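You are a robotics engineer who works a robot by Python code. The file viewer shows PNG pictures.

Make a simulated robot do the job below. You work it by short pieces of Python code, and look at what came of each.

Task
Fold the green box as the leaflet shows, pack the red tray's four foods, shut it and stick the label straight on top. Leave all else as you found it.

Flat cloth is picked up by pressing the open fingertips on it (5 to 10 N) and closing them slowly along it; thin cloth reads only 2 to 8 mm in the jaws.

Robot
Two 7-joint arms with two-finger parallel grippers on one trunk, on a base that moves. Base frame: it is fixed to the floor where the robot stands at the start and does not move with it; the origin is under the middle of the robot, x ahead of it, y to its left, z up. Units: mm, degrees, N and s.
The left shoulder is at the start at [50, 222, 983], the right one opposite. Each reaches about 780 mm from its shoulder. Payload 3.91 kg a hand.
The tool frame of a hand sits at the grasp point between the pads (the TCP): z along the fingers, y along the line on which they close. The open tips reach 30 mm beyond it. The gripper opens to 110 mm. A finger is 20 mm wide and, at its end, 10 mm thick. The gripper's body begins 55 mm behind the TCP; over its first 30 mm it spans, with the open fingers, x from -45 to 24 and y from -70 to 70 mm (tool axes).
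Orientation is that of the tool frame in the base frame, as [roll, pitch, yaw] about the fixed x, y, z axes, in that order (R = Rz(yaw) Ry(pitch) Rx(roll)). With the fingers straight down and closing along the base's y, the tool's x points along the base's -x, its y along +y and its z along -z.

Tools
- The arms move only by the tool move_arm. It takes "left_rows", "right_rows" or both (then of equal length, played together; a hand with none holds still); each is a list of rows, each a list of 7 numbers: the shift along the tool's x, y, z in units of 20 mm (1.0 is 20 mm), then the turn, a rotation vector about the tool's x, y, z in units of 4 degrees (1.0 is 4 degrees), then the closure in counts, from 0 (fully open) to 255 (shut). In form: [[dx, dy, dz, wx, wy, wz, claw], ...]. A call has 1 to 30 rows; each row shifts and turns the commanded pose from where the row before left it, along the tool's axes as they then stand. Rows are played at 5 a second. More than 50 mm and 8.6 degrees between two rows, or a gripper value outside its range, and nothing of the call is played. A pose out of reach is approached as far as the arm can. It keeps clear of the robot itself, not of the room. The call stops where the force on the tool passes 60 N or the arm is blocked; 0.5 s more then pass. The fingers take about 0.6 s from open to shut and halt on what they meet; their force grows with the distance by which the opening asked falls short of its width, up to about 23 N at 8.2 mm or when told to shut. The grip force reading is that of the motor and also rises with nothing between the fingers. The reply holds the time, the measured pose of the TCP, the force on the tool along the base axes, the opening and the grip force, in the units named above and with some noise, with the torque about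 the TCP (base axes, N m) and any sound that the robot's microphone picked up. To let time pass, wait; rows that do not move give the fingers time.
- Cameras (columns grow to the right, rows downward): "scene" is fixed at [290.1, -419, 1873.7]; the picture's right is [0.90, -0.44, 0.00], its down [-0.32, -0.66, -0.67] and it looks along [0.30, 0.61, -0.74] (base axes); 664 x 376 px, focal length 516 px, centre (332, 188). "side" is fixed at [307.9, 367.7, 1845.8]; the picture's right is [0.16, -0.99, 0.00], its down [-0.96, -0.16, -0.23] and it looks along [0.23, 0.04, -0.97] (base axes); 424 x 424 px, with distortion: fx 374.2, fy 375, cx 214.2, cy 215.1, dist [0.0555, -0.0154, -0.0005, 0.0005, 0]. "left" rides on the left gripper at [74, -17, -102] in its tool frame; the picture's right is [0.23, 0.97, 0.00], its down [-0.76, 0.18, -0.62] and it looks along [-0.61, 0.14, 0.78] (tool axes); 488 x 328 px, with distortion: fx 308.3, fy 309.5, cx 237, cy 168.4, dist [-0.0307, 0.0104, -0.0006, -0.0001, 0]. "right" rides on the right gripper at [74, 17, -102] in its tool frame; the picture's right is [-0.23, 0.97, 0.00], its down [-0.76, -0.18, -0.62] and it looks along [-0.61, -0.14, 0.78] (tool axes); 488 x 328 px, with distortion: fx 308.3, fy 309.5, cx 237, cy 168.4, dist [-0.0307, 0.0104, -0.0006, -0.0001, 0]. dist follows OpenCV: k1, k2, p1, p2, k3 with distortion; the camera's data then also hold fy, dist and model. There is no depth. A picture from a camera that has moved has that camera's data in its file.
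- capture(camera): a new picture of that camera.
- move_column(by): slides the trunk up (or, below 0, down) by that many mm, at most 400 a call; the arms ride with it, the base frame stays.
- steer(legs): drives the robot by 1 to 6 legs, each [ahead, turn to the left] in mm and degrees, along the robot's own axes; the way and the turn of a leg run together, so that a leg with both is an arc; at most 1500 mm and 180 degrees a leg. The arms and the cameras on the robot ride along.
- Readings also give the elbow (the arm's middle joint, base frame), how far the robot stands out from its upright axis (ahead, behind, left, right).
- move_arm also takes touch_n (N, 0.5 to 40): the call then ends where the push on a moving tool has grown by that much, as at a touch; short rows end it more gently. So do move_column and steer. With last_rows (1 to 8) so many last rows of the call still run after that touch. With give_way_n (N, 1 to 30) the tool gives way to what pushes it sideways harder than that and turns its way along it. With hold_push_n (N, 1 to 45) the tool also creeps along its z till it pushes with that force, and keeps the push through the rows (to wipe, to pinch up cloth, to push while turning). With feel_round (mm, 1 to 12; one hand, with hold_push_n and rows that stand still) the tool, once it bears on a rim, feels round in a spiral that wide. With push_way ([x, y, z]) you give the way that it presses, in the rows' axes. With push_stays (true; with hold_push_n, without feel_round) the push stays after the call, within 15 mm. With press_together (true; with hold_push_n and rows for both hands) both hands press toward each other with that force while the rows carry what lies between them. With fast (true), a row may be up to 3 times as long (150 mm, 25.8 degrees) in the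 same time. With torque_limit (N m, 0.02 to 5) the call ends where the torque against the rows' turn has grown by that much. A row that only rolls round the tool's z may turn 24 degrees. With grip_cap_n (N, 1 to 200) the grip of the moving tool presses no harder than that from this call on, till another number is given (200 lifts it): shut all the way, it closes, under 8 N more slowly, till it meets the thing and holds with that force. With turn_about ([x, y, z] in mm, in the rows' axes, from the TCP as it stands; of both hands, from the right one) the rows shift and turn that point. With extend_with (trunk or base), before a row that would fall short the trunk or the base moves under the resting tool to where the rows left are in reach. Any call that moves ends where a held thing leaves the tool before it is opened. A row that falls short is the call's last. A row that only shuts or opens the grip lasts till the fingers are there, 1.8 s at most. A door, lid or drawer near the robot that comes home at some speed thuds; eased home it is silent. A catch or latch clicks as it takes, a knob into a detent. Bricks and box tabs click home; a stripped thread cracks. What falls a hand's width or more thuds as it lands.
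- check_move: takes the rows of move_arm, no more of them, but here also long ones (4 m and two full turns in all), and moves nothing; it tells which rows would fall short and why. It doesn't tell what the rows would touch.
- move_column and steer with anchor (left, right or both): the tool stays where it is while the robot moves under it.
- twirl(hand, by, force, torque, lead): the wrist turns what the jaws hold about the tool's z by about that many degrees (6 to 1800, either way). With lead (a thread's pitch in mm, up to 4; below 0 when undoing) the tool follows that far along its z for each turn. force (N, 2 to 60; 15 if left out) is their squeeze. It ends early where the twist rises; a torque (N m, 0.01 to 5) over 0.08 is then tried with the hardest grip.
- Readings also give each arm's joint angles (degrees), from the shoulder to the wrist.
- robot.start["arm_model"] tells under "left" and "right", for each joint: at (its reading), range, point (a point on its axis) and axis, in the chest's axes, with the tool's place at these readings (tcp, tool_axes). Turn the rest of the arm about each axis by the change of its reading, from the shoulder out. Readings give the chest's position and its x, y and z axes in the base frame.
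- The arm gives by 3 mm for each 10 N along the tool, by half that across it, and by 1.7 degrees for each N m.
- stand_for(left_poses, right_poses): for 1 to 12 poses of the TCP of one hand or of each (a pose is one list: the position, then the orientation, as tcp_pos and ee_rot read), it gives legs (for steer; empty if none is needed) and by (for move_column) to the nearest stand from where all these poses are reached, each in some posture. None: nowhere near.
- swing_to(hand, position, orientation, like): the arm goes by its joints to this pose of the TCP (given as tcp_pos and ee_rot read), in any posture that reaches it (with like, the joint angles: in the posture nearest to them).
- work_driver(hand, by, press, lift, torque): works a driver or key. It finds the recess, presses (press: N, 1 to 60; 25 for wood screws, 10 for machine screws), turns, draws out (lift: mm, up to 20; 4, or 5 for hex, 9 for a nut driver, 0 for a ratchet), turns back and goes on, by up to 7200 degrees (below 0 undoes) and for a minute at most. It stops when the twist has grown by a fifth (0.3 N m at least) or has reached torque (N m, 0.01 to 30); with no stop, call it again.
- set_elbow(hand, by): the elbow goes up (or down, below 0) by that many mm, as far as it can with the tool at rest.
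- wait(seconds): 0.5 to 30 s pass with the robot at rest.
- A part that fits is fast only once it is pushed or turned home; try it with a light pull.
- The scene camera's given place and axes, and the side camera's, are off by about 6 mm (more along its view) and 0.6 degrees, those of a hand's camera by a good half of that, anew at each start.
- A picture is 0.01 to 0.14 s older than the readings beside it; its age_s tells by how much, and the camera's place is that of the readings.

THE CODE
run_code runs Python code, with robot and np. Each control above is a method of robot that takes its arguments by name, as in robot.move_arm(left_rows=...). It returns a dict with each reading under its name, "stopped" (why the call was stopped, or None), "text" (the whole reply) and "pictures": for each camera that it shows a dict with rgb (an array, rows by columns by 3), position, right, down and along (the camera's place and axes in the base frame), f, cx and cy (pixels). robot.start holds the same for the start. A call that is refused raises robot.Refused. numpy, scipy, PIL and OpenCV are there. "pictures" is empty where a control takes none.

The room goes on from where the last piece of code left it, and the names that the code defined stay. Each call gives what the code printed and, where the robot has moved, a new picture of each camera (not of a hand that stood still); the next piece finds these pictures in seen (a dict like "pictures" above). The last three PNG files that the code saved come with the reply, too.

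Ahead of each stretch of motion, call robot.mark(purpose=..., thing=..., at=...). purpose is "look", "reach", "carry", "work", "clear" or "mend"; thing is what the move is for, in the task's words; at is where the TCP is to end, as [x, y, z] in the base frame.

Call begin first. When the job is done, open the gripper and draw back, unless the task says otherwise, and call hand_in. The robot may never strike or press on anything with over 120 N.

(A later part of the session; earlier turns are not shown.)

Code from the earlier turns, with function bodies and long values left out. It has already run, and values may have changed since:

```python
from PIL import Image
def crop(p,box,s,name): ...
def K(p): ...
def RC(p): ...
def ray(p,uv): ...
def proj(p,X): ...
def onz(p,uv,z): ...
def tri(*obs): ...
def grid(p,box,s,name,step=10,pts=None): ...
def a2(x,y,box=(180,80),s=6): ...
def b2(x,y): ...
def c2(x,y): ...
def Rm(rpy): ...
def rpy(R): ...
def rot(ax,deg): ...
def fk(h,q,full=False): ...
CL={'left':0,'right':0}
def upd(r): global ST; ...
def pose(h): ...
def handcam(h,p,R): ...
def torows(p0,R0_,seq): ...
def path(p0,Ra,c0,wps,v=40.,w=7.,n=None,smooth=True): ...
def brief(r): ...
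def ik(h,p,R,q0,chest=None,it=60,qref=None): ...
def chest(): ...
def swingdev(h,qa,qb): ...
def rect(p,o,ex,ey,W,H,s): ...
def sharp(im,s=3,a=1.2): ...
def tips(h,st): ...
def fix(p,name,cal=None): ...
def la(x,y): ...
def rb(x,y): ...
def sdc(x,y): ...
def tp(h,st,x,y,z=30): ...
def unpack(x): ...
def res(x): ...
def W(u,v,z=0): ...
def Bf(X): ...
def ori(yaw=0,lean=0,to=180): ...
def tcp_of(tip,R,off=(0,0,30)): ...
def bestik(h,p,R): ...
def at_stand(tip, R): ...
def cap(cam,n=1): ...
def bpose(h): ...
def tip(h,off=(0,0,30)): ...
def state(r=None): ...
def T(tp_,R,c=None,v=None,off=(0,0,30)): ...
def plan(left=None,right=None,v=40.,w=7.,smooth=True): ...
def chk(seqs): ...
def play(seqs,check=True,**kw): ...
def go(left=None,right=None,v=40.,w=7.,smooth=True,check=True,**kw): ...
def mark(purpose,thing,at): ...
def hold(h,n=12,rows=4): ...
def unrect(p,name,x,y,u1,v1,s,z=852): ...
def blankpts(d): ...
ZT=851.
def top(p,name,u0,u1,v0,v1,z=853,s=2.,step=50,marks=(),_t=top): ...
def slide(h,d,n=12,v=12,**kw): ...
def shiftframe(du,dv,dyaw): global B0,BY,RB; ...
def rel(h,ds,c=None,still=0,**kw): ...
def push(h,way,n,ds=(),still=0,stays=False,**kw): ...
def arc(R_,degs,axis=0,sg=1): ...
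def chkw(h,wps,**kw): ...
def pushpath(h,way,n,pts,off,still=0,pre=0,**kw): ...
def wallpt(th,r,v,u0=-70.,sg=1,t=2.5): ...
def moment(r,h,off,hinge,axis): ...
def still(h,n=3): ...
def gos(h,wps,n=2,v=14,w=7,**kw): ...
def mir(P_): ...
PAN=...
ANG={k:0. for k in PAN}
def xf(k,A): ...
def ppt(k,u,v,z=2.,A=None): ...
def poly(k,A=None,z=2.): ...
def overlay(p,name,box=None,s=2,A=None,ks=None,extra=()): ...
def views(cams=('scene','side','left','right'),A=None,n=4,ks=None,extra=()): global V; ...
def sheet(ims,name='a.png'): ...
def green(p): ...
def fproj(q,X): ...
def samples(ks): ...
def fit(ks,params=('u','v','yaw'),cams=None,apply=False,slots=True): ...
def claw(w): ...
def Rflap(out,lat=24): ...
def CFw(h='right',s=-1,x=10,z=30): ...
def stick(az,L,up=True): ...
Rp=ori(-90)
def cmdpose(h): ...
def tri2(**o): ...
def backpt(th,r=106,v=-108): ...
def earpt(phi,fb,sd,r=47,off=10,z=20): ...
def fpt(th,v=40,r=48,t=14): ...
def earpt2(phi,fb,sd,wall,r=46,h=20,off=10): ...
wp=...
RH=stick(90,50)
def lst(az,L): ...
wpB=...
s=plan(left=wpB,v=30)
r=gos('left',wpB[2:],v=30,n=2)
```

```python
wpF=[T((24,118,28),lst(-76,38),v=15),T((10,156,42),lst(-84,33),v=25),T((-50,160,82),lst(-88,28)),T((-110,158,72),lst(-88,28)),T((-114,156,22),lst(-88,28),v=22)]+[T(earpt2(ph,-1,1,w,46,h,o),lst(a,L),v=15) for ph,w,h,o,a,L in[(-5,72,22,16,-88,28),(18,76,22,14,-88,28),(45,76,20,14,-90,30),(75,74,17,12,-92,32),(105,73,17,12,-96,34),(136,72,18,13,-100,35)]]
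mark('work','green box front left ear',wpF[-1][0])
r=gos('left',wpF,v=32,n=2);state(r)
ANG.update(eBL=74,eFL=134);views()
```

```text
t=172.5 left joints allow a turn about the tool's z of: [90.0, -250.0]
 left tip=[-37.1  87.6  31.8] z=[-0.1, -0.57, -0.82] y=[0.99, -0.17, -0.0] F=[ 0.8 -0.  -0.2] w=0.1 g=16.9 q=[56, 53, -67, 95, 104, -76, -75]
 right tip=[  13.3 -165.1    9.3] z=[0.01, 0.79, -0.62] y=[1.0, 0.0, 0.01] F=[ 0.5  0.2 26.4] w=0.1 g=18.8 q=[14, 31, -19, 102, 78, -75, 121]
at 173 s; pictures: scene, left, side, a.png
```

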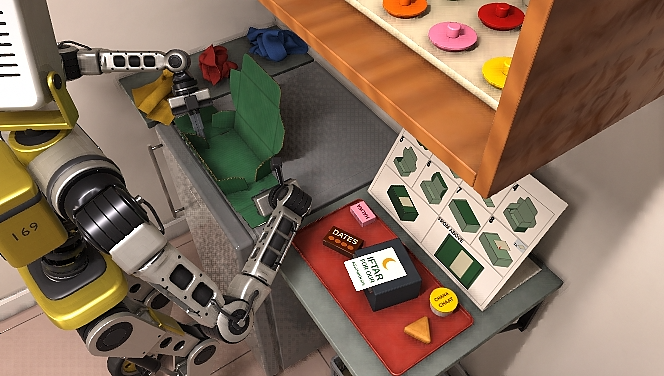

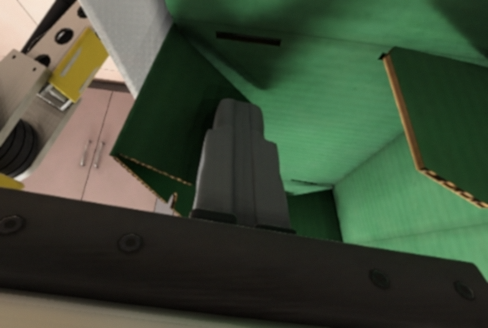

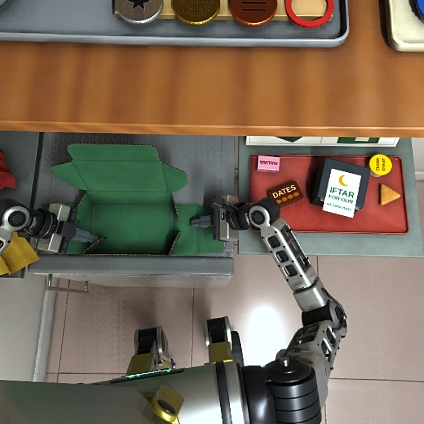

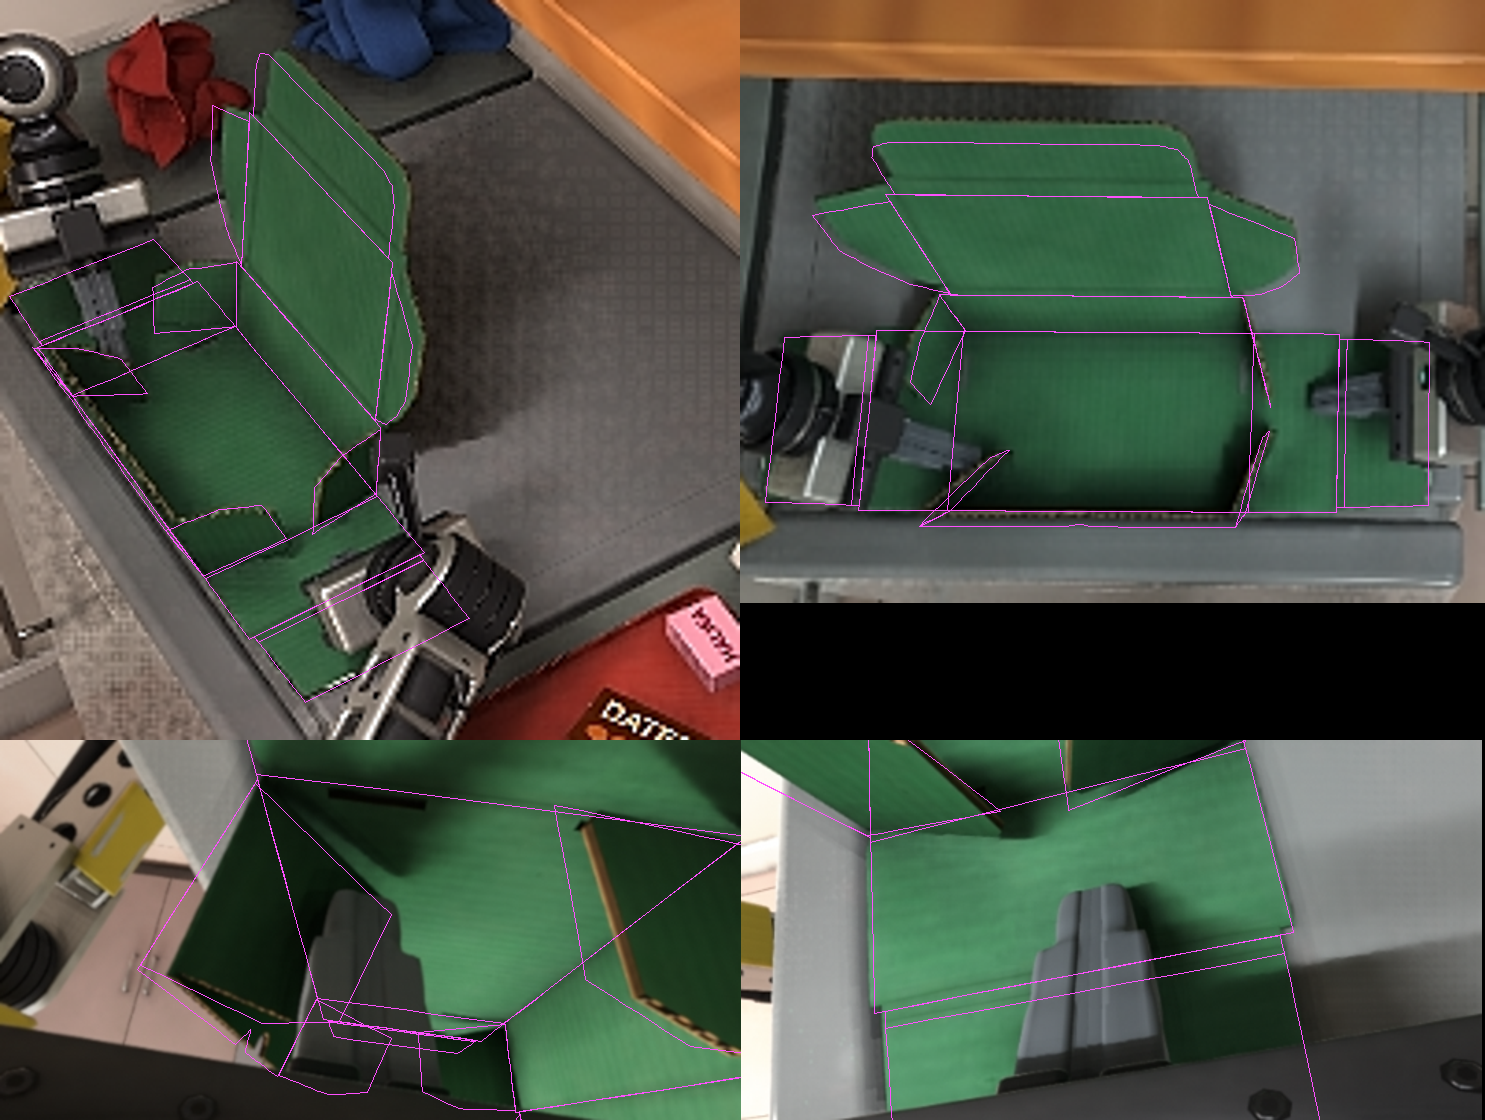

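```python
mark('reach','green box front wall',tcp_of((-76,50,20),Rp))
r=go(left=[T((-30,122,34),lst(-97,33),v=14),T((-30,150,52),lst(-94,26),v=22),T((-55,115,96),ori(-90,10,90),claw(30)),T((-79,52,84),Rp,claw(58)),T((-77,50,20),Rp,v=22)],v=32);state(r)
RS=stick(90,56)
mark('reach','green box right side wall',tcp_of((12,-282,24),RS))
r=go(right=[T((12,-180,22),stick(90,52),v=14),T((12,-282,26),RS)],v=32);state(r)
ANG.update(eFL=70,eBL=68,back=77)
V={c:cap(c,4) for c in('scene','side','right','left')}
fit(['iL','iR','sL','sR','fL','tuck','fR'],params=('u','v','yaw','back'),apply=True);views()
```

```text
t=176.1 left joints allow a turn about the tool's z of: [150.0, -210.0]
 left tip=[-76.5  49.9  19.4] z=[0.01, -0.0, -1.0] y=[1.0, -0.0, 0.01] F=[-0.1 -0.1  0.1] w=57.9 g=0.0 q=[66, 41, -82, 116, 71, -90, -25]
 right tip=[  13.2 -165.6    9.3] z=[0.01, 0.79, -0.62] y=[1.0, 0.0, 0.01] F=[ 0.6  0.3 27.1] w=0.1 g=18.3 q=[14, 31, -19, 102, 78, -75, 121]
t=178.5 right joints allow a turn about the tool's z of: [60.0, -280.0]
 left tip=[-76.1  49.5  19.2] z=[0.0, -0.0, -1.0] y=[1.0, -0.0, 0.0] F=[-0.7 -0.4 -0.9] w=57.9 g=0.0 q=[66, 41, -82, 116, 71, -90, -25]
 right tip=[   9.6 -283.2   30.8] z=[-0.01, 0.81, -0.58] y=[1.0, 0.0, -0.02] F=[ 1.1 -0.5 -0.2] w=0.1 g=17.4 q=[6, 43, -4, 101, 95, -82, 111]
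fit {'u': np.float64(0.3), 'v': np.float64(3.7), 'yaw': np.float64(-0.1), 'back': np.float64(-0.1)} 220
at 179 s; pictures: scene, right, left, side, a.png
```

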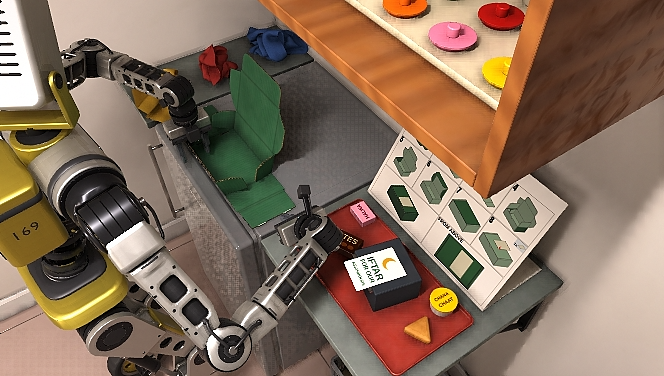

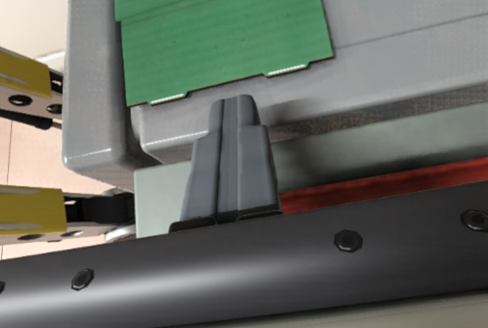

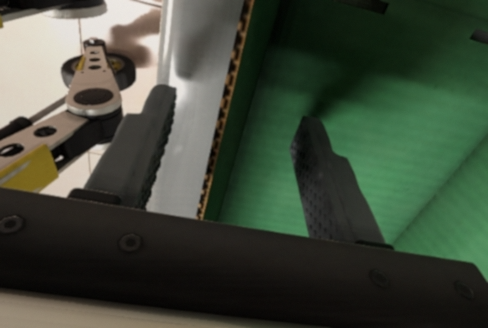

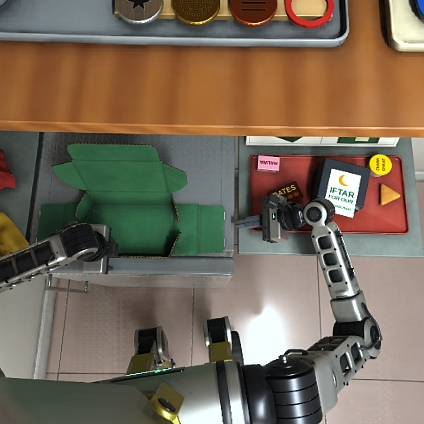

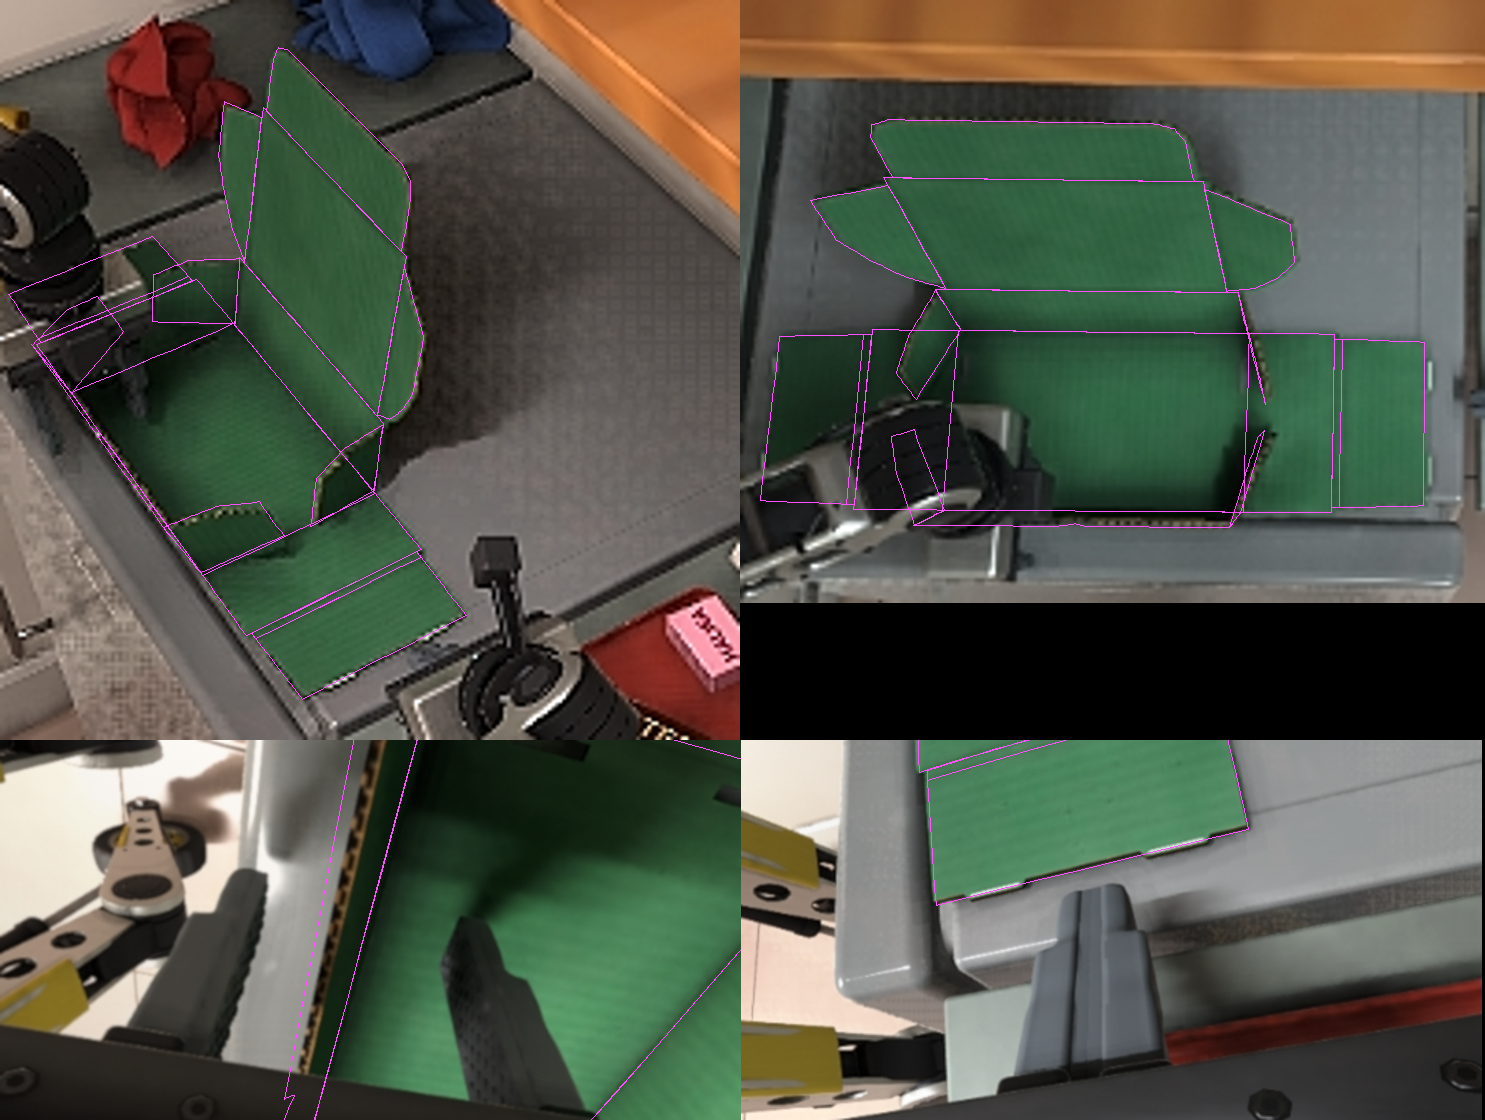

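```python
mark('carry','green box',tcp_of((-42,46,78),Rp))
p,R=bpose('left')
rows=[[*map(float,R.T@np.array(d)/20),0,0,0,c] for d,c in[((2.5,0,0.5),185),((2,0,0.5),240),((.5,0,0),255),((0,0,.2),255)]]
r=upd(robot.move_arm(left_rows=rows));CL['left']=255;state(r);ZP=tip('left')[2]
r=go(left=[T((-60,46,45),Rp),T((-42,46,79),Rp)],right=[T((0,-280,18),RS)],v=14)
V={c:cap(c,3) for c in('scene','right')}
sheet([Image.fromarray(V['scene']['rgb']).crop((170,40,400,260)).resize((736,704),Image.BICUBIC),Image.fromarray(V['right']['rgb']).resize((732,492),Image.BICUBIC)]);state(r)
```

```text
t=180.5 left joints allow a turn about the tool's z of: [150.0, -210.0]
 left tip=[-72.   46.   19.9] z=[-0.0, -0.0, -1.0] y=[1.0, -0.0, -0.0] F=[ 0.4 -0.3 -0.5] w=2.6 g=23.0 q=[66, 41, -82, 116, 71, -91, -25]
 right tip=[   9.9 -287.3   30.6] z=[-0.01, 0.81, -0.58] y=[1.0, 0.0, -0.02] F=[ 0.2 -0.4 -0.2] w=0.1 g=18.3 q=[6, 43, -4, 101, 95, -82, 111]
t=181.9 left joints allow a turn about the tool's z of: [140.0, -200.0] | right joints allow a turn about the tool's z of: [60.0, -280.0]
 left tip=[-41.4  47.7  81. ] z=[-0.0, -0.0, -1.0] y=[1.0, -0.0, -0.0] F=[ 0.4  0.6 -0.5] w=2.6 g=23.3 q=[73, 38, -77, 111, 79, -97, -28]
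 right tip=[  -0.3 -279.7   18.5] z=[-0.0, 0.83, -0.56] y=[1.0, 0.0, 0.0] F=[-0.2 -0.1 -0.4] w=0.1 g=18.5 q=[2, 41, -3, 101, 95, -80, 108]
at 182 s; pictures: scene, right, left, side, a.png
```

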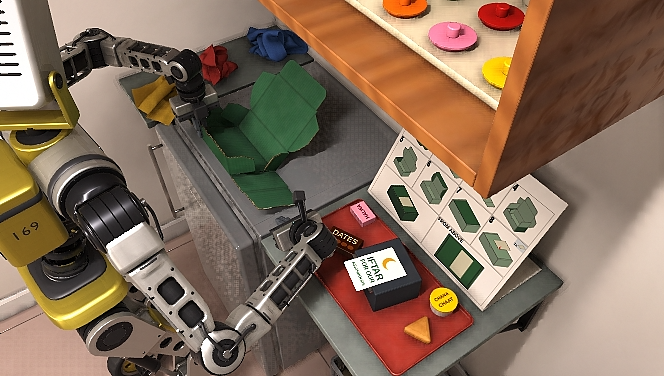

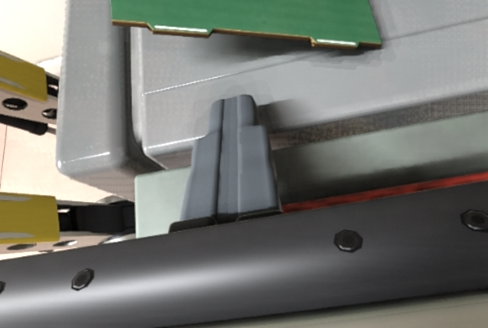

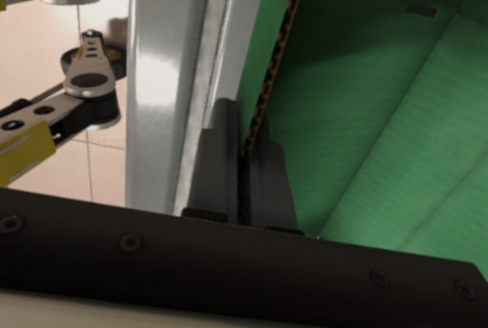

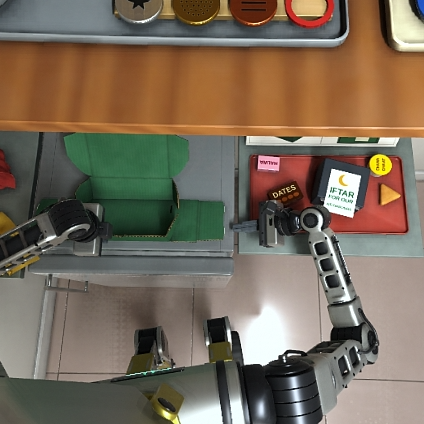

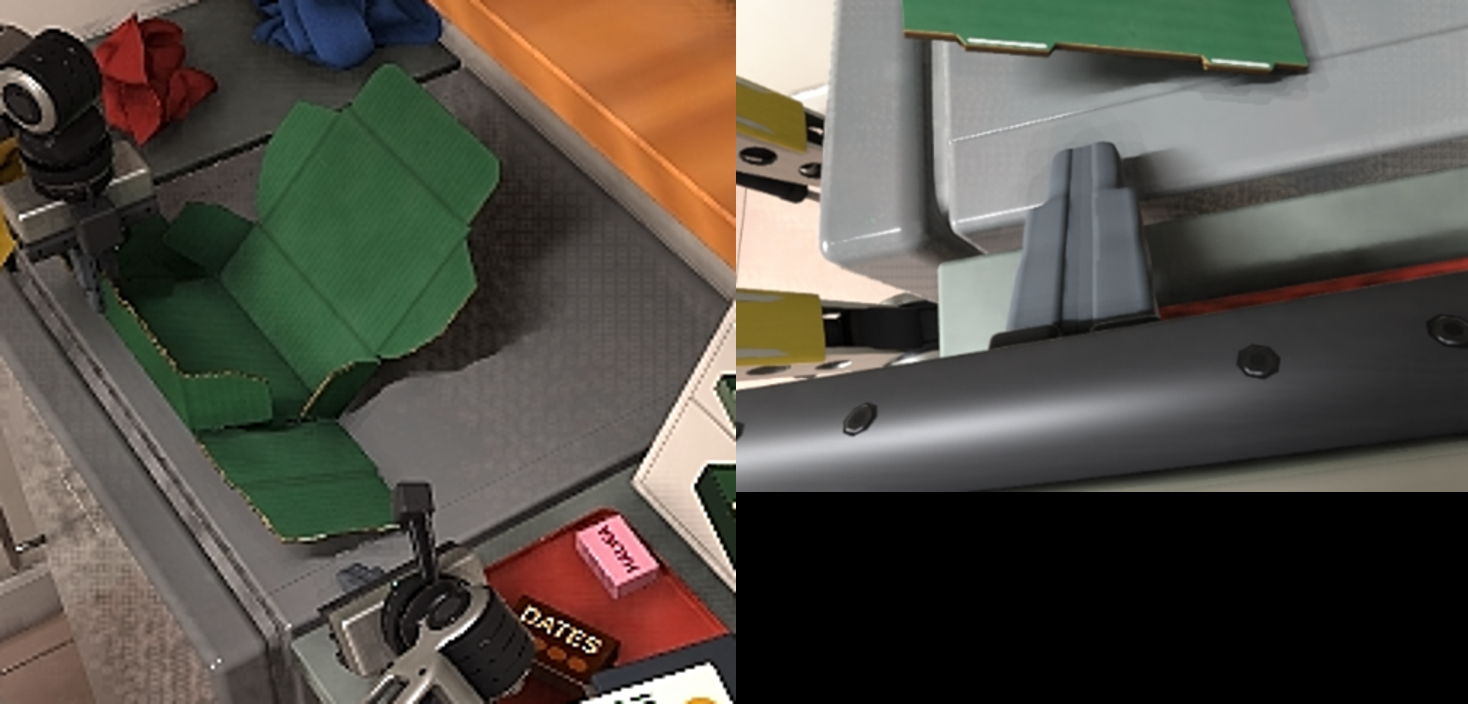

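```python
X,e=tri2(right=(111.8,21.5),scene=(258,208.2));print(X,e,Bf(onz(fix(V['right'],'right'),(380.5,44.5),ZT+5)))
assert X[2]>50
mark('reach','green box right side wall',tcp_of((0,-208,18),RS))
r=go(right=[T((-1,-240,17.5),RS),T((0,-208,19),RS)],v=14);state(r)
mark('carry','green box',tcp_of((-42,47,19),Rp))
r=go(left=[T((-42,47,34),Rp),T((-42,47,22),Rp,v=7)],right=[T((10,-204,21),RS)],v=16);state(r)
r=push('left',(0,0,-1),16,[(0,0,-2)],still=3,stays=True);state(r)
shiftframe(30,0,0);ANG.update(front=90,sR=16,pR=5,iR=5,back=72)
V={c:cap(c,4) for c in('scene','side','right','left')}
fit(['iL','iR','sL','sR','fL','tuck','fR'],params=('u','v','yaw','back','sR','iR'),apply=True);views();print(ANG)
```

```text
[ -36.6 -247.7   61. ] [1.1, 1.1] [  77.3 -246.4    5. ]
t=183.6 right joints allow a turn about the tool's z of: [60.0, -280.0]
 left tip=[-43.2  51.5  80.1] z=[-0.01, 0.01, -1.0] y=[1.0, -0.02, -0.01] F=[-1.9  6.3  0.2] w=2.8 g=23.3 q=[73, 38, -77, 111, 79, -98, -29]
 right tip=[   2.7 -210.3   18.6] z=[0.01, 0.83, -0.56] y=[1.0, -0.01, 0.0] F=[ 2.5 -5.6  0.3] w=0.1 g=17.8 q=[7, 35, -11, 105, 86, -75, 116]
t=184.9 left joints allow a turn about the tool's z of: [140.0, -210.0] | right joints allow a turn about the tool's z of: [70.0, -280.0]
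 left tip=[-42.4  46.2  24.5] z=[0.02, -0.02, -1.0] y=[1.0, 0.02, 0.02] F=[0.2 1.2 2.3] w=2.6 g=22.8 q=[67, 39, -80, 110, 71, -90, -28]
 right tip=[  10.2 -204.8   20.7] z=[-0.0, 0.83, -0.56] y=[1.0, 0.0, -0.0] F=[ 0.4 -1.7 -0.8] w=0.1 g=18.2 q=[10, 34, -13, 103, 86, -76, 116]
t=185.9 left joints allow a turn about the tool's z of: [140.0, -210.0]
 left tip=[-40.2  45.8  19.6] z=[0.03, -0.02, -1.0] y=[1.0, 0.02, 0.03] F=[-2.8  3.  15.9] w=2.7 g=22.8 q=[66, 39, -80, 110, 70, -89, -28]
 right tip=[   8.5 -205.3   20.4] z=[-0.0, 0.83, -0.56] y=[1.0, 0.0, -0.0] F=[ 0.1 -3.6 -3.3] w=0.1 g=18.3 q=[10, 34, -13, 103, 86, -76, 116]
fit {'u': np.float64(0.6), 'v': np.float64(1.3), 'yaw': np.float64(1.4), 'back': np.float64(-2.7), 'sR': np.float64(-2.5), 'iR': np.float64(16.1)} 216
{'base': 0.0, 'front': 90, 'back': np.float64(69.32761855063556), 'eFL': 70, 'eFR': 74, 'eBL': 68, 'eBR': 74, 'lid': np.float64(-2.4106683065355723), 'tuck': 0.0, 'fL': 0.0, 'fR': np.float64(14.719731770130904), 'sL': 0.0, 'pL': 0.0, 'iL': 0.0, 'sR': np.float64(13.455423460688344), 'pR': 5, 'iR': np.float64(21.059767860786067)}
at 186 s; pictures: scene, right, left, side, a.png
```

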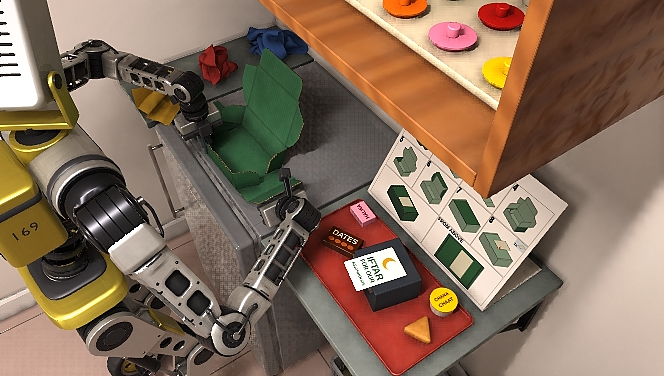

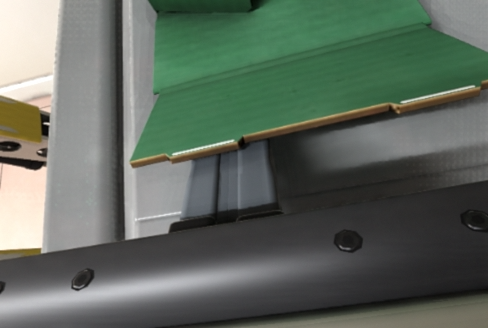

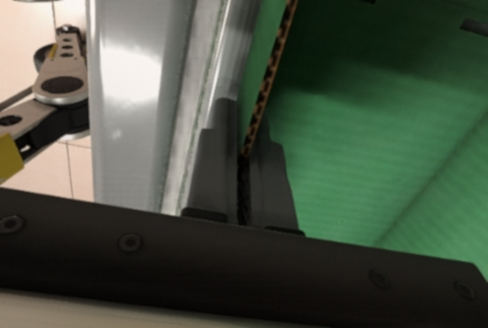

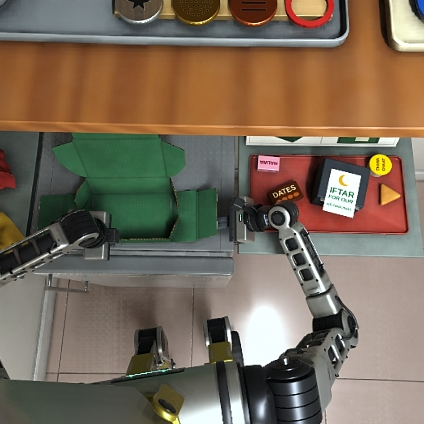

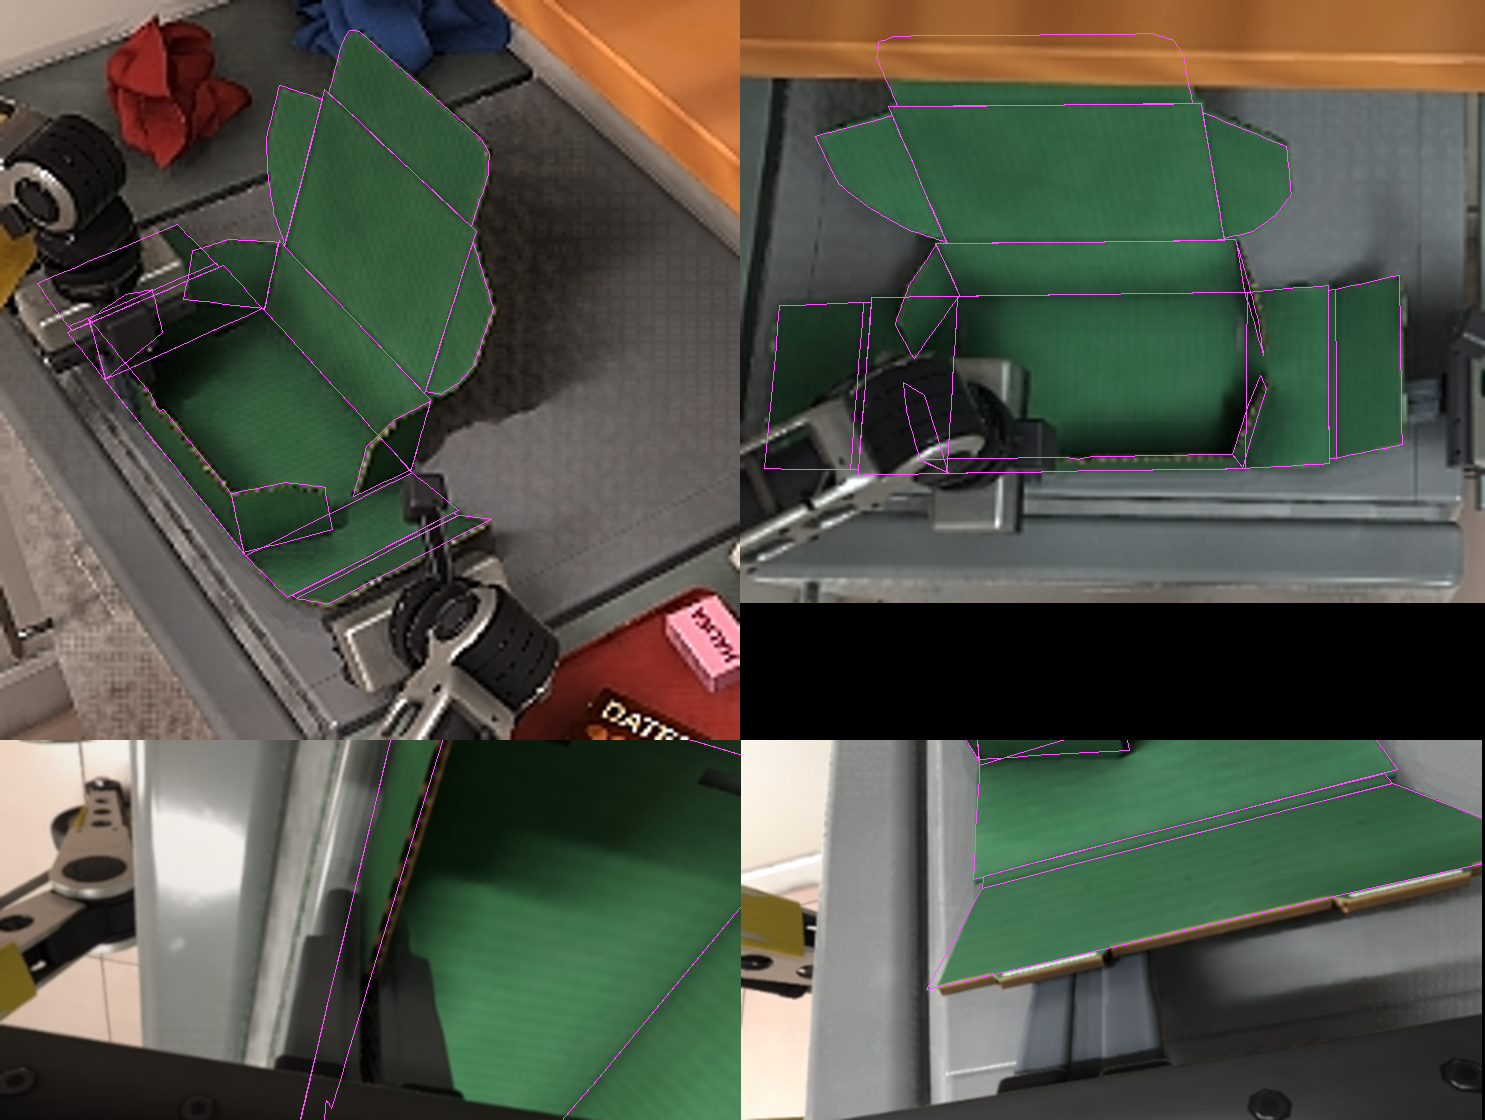

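```python
def turn_rows(h,axis,deg,piv,n):
    p,R=bpose(h);piv=np.array(piv,float)
    seq=[(piv+rot(axis,deg*k/n)@(p-piv),rot(axis,deg*k/n)@R,CL[h]) for k in range(1,n+1)]
    return torows(p,R,seq)
def turn(h,axis,deg,piv,n,**kw): return upd(robot.move_arm(**{h+'_rows':turn_rows(h,axis,deg,piv,n)},**kw))
mark('work','green box front wall',bpose('left')[0]+[-14,0,-2])
r=turn('left',[0,1,0],-16,(-71.5,46,1),3)
r=push('left',(0,0,-1),16,still=2,stays=True);state(r)
def sideori(sd,tau,yaw=0): return ori(yaw,tau,90*sd)
def lead(sd,s_,z,tau,w,u=-8,v=None):
    return T((u,sd*s_,z),sideori(sd,tau),claw(w),v,off=(0,-sd*(w/2+4.5),25.5))
def rollC(psi,rho):
    a=np.radians(psi);H2=np.array([113.4,68.6])+6*np.array([-np.sin(a/2),np.cos(a/2)])
    return H2+rho*np.array([-np.sin(a),np.cos(a)])+8*np.array([np.cos(a),np.sin(a)])
wpA=[T((-20,-202,42),sideori(-1,54,-82),255),T((-16,-190,68),sideori(-1,48,-58),255),T((-12,-170,90),sideori(-1,42,-30),255),lead(-1,146,106,36,26),lead(-1,*rollC(2,39),30,52)]
mark('work','green box right side wall',wpA[-1][0])
print(chkw('right',wpA,v=16,w=8))
r=gos('right',wpA,v=16,w=8,n=2);state(r)
ANG.update(front=74,sR=82,pR=8,iR=8,eFR=85,eBR=85);views()
```

```text
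t=187.5 left joints allow a turn about the tool's z of: [180.0, -250.0]
 left tip=[-76.3  44.2  19.6] z=[0.3, -0.01, -0.95] y=[0.95, -0.0, 0.3] F=[-0.9  2.1 17.9] w=2.6 g=23.2 q=[63, 44, -83, 123, 51, -84, -19]
 right tip=[ -27.2 -205.3   20.4] z=[0.02, 0.83, -0.56] y=[1.0, -0.02, -0.0] F=[ 0.9 -0.7 -1.5] w=0.1 g=17.9 q=[10, 34, -13, 103, 86, -76, 116]
(14, 'every row is in reach')
t=191.4 right joints allow a turn about the tool's z of: [120.0, -230.0]
 left tip=[-76.4  44.2  19.6] z=[0.3, -0.02, -0.95] y=[0.95, -0.01, 0.3] F=[ 0.1 -0.4 16.4] w=2.6 g=22.9 q=[63, 44, -83, 123, 51, -84, -19]
 right tip=[  -7.7 -144.8   96.1] z=[0.0, 0.51, -0.86] y=[-0.01, 0.86, 0.51] F=[-1.4 -0.3 -0.2] w=51.9 g=0.1 q=[43, 30, -38, 107, 71, -93, 60]
at 191 s; pictures: scene, right, left, side, a.png
```

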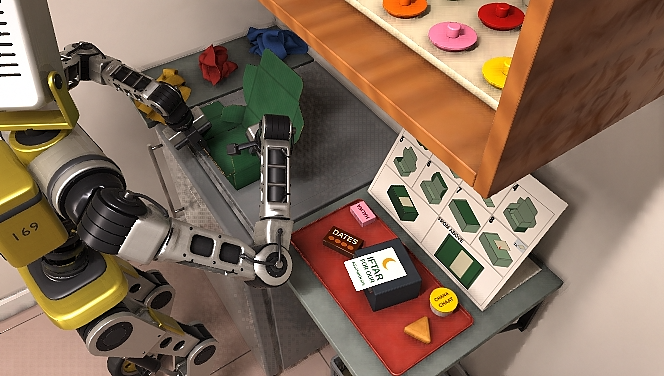

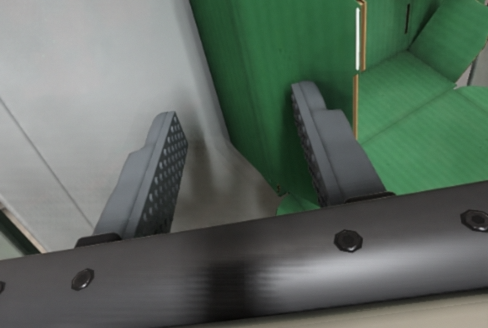

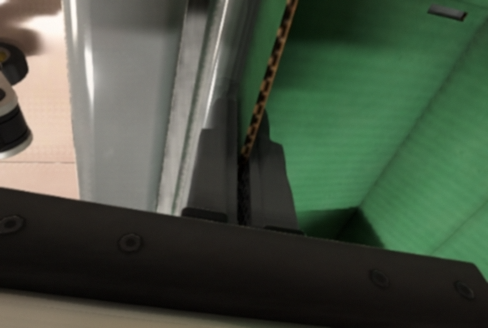

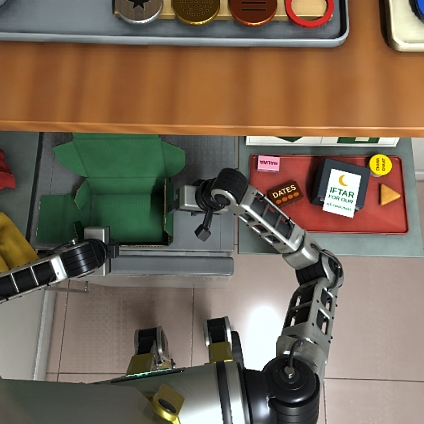

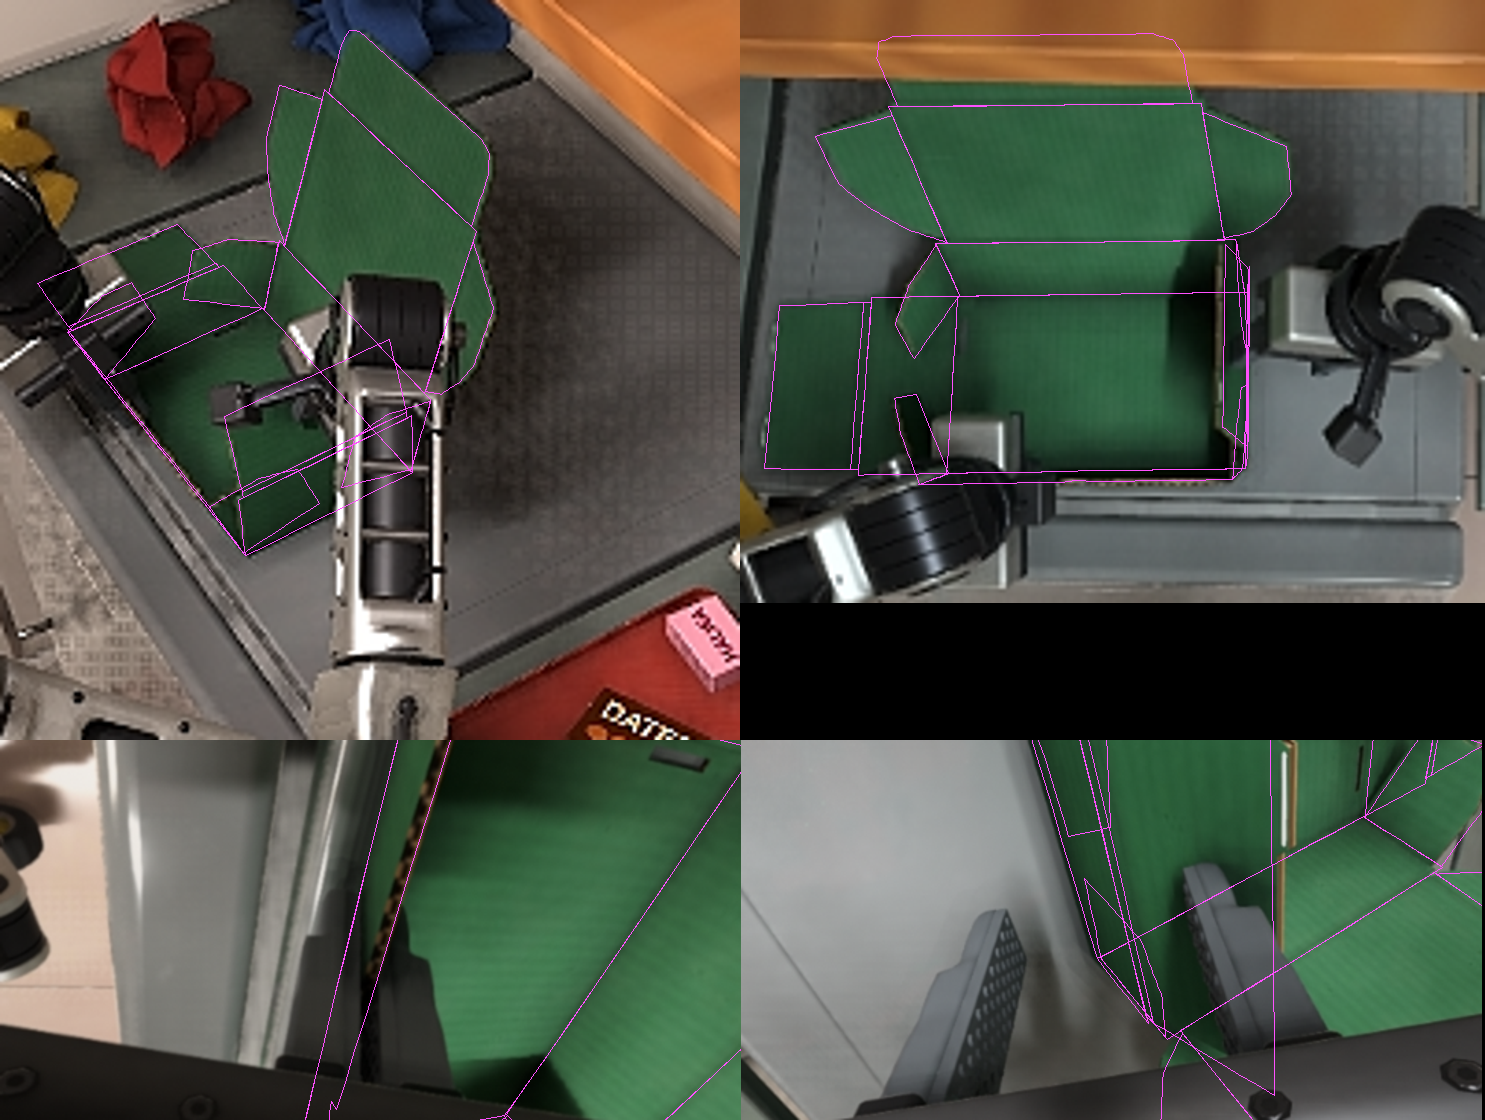

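```python
print(PAN)
state()
views()
```

```text
{'base': (None, None, None, [(-70, -113.4), (-70, 113.4), (70, 113.4), (70, -113.4)]), 'front': ('base', (-70, 0), (0, 1), [(-70, -111.4), (-70, 111.4), (-134.3, 111.4), (-134.3, 10), (-124, 0), (-134.3, -10), (-134.3, -111.4)]), 'back': ('base', (70, 0), (0, -1), [(70, -111.4), (70, 111.4), (134.3, 111.4), (134.3, -111.4)]), 'eFL': ('front', (0, 111.4), (1, 0), [(-71.5, 111.4), (-71.5, 176), (-116, 176), (-130, 150), (-133, 111.4)]), 'eFR': ('front', (0, -111.4), (-1, 0), [(-71.5, -111.4), (-71.5, -176), (-116, -176), (-130, -150), (-133, -111.4)]), 'eBL': ('back', (0, 111.4), (1, 0), [(71.5, 111.4), (71.5, 176), (116, 176), (130, 150), (133, 111.4)]), 'eBR': ('back', (0, -111.4), (-1, 0), [(71.5, -111.4), (71.5, -176), (116, -176), (130, -150), (133, -111.4)]), 'lid': ('back', (134.3, 0), (0, -1), [(134.3, -103), (134.3, 103), (269, 103), (269, -103)]), 'tuck': ('lid', (269, 0), (0, -1), [(269, -97), (269, 97), (310, 97), (322, 92), (327, 80), (327, -80), (322, -92), (310, -97)]), 'fL': ('lid', (0, 103), (1, 0), [(136, 103), (150, 127), (172, 146), (197, 160), (243, 160), (261, 103)]), 'fR': ('lid', (0, -103), (-1, 0), [(136, -103), (150, -127), (172, -146), (197, -160), (243, -160), (261, -103)]), 'sL': ('base', (0, 113.4), (1, 0), [(-70, 113.4), (-70, 180), (70, 180), (70, 113.4)]), 'pL': ('sL', (0, 180), (1, 0), [(-66, 180), (-66, 186), (66, 186), (66, 180)]), 'iL': ('pL', (0, 186), (1, 0), [(-66, 186), (-64, 250.2), (64, 250.2), (66, 186)]), 'sR': ('base', (0, -113.4), (-1, 0), [(-70, -113.4), (-70, -180), (70, -180), (70, -113.4)]), 'pR': ('sR', (0, -180), (-1, 0), [(-66, -180), (-66, -186), (66, -186), (66, -180)]), 'iR': ('pR', (0, -186), (-1, 0), [(-66, -186), (-64, -250.2), (64, -250.2), (66, -186)])}
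 left tip=[-76.4  44.2  19.6] z=[0.3, -0.02, -0.95] y=[0.95, -0.01, 0.3] F=[ 0.1 -0.4 16.4] w=2.6 g=22.9 q=[63, 44, -83, 123, 51, -84, -19]
 right tip=[  -7.7 -144.8   96.1] z=[0.0, 0.51, -0.86] y=[-0.01, 0.86, 0.51] F=[-1.4 -0.3 -0.2] w=51.9 g=0.1 q=[43, 30, -38, 107, 71, -93, 60]
at 191 s; pictures: a.png
```

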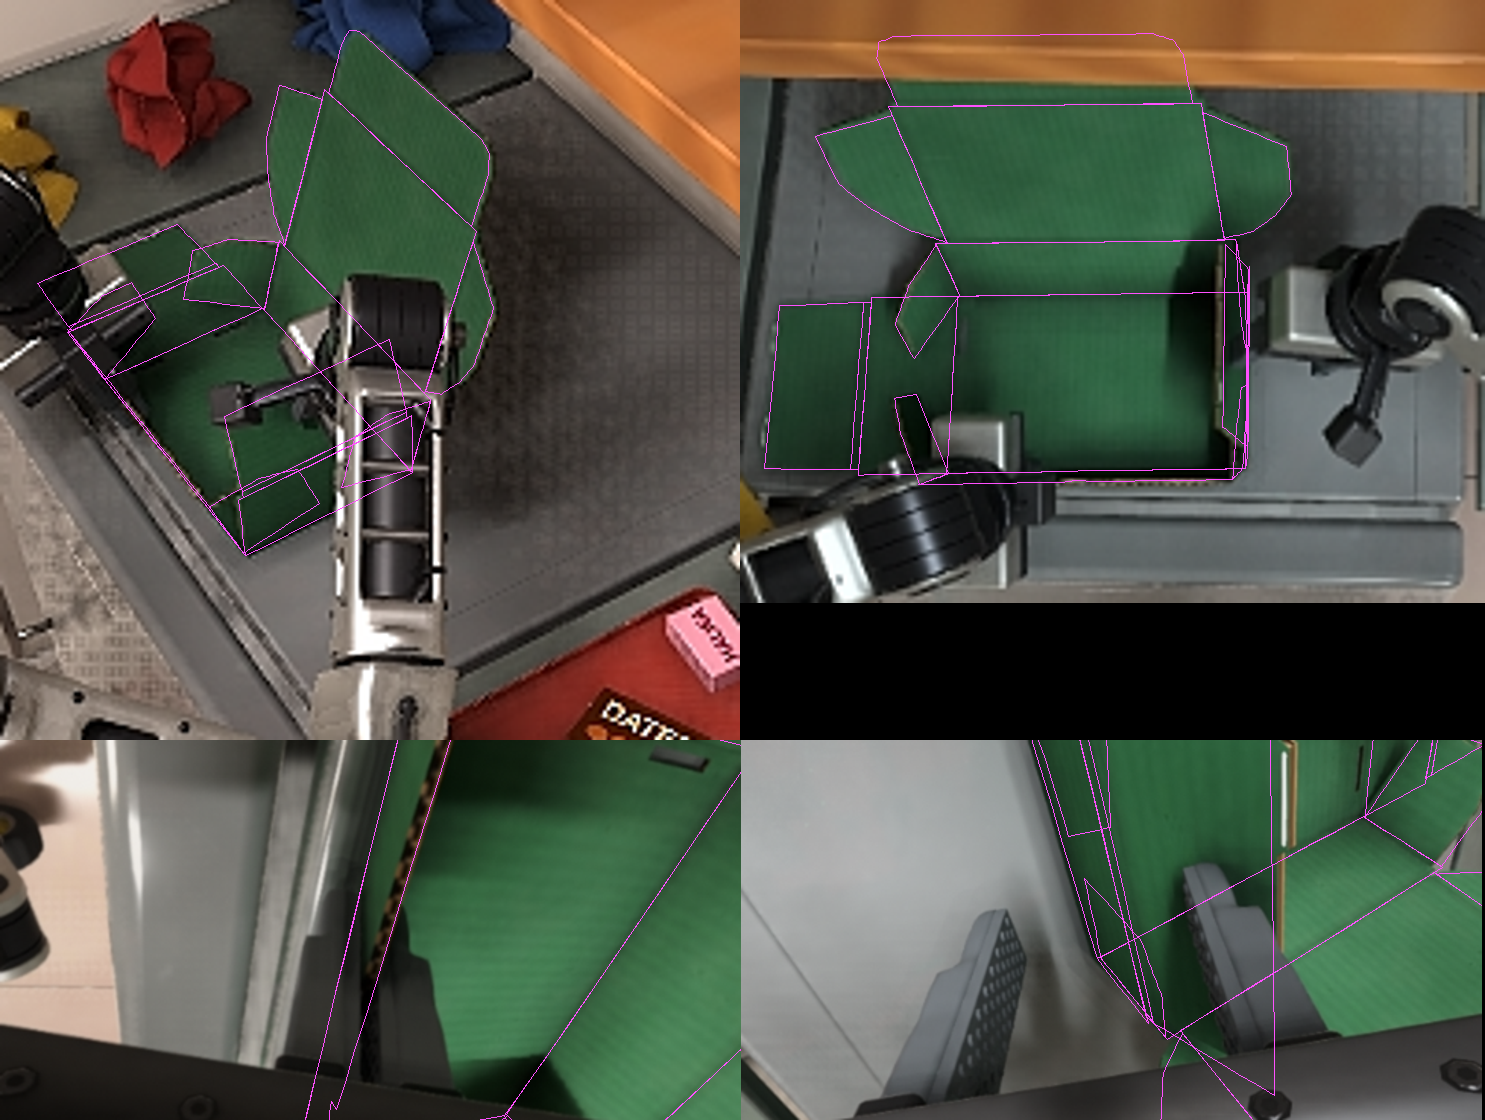

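```python
mark('work','front wall of the green box',(-71.5,45,50))
r=turn('left',[0,1,0],15,(-71.5,46,1),3); state(r)
r=push('left',(0,0,-1),16,still=2,stays=True); state(r)
ANG['front']=89
wps=[lead(-1,*rollC(45,40),26,52),lead(-1,*rollC(90,40),22,52)]
print([np.round(w[0],1) for w in wps])
mark('work','right inner wall of the green box',wps[-1][0])
r=gos('right',wps,n=2,v=12); state(r)
ANG.update(sR=90,pR=45,iR=45)
views()
```

```text
t=192.5 left joints allow a turn about the tool's z of: [140.0, -210.0]
 left tip=[-70.5  46.3  20.7] z=[0.03, -0.02, -1.0] y=[1.0, -0.0, 0.03] F=[ 0.1  0.5 17.2] w=2.6 g=23.1 q=[66, 38, -80, 110, 70, -89, -28]
 right tip=[  -7.6 -144.6   96.4] z=[-0.0, 0.5, -0.87] y=[-0.0, 0.87, 0.5] F=[-0.2 -0.8 -0.1] w=52.1 g=0.1 q=[43, 30, -38, 107, 71, -94, 60]
t=193.1 left joints allow a turn about the tool's z of: [140.0, -210.0]
 left tip=[-70.5  46.3  20.7] z=[0.03, -0.02, -1.0] y=[1.0, -0.0, 0.03] F=[ 1.1  0.6 14.6] w=2.6 g=22.8 q=[66, 38, -80, 110, 70, -89, -28]
 right tip=[  -7.6 -144.5   96. ] z=[-0.0, 0.5, -0.87] y=[-0.0, 0.87, 0.5] F=[ 0.2 -0.6  1.3] w=52.1 g=0.1 q=[43, 30, -38, 107, 71, -94, 60]
[array([  -8. , -127.1,  117.6]), array([  -8. , -107. ,   93.1])]
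t=194.8 right joints allow a turn about the tool's z of: [120.0, -240.0]
 left tip=[-70.6  46.5  20.7] z=[0.03, -0.02, -1.0] y=[1.0, -0.0, 0.03] F=[ 2.6  2.  15.8] w=2.6 g=22.9 q=[66, 39, -80, 110, 70, -89, -28]
 right tip=[ -7.  -97.   72.5] z=[0.01, 0.38, -0.92] y=[-0.0, 0.92, 0.38] F=[ -1.2 -11.8  12.3] w=50.8 g=0.2 q=[48, 21, -47, 100, 62, -96, 65]
at 195 s; pictures: scene, right, left, side, a.png
```

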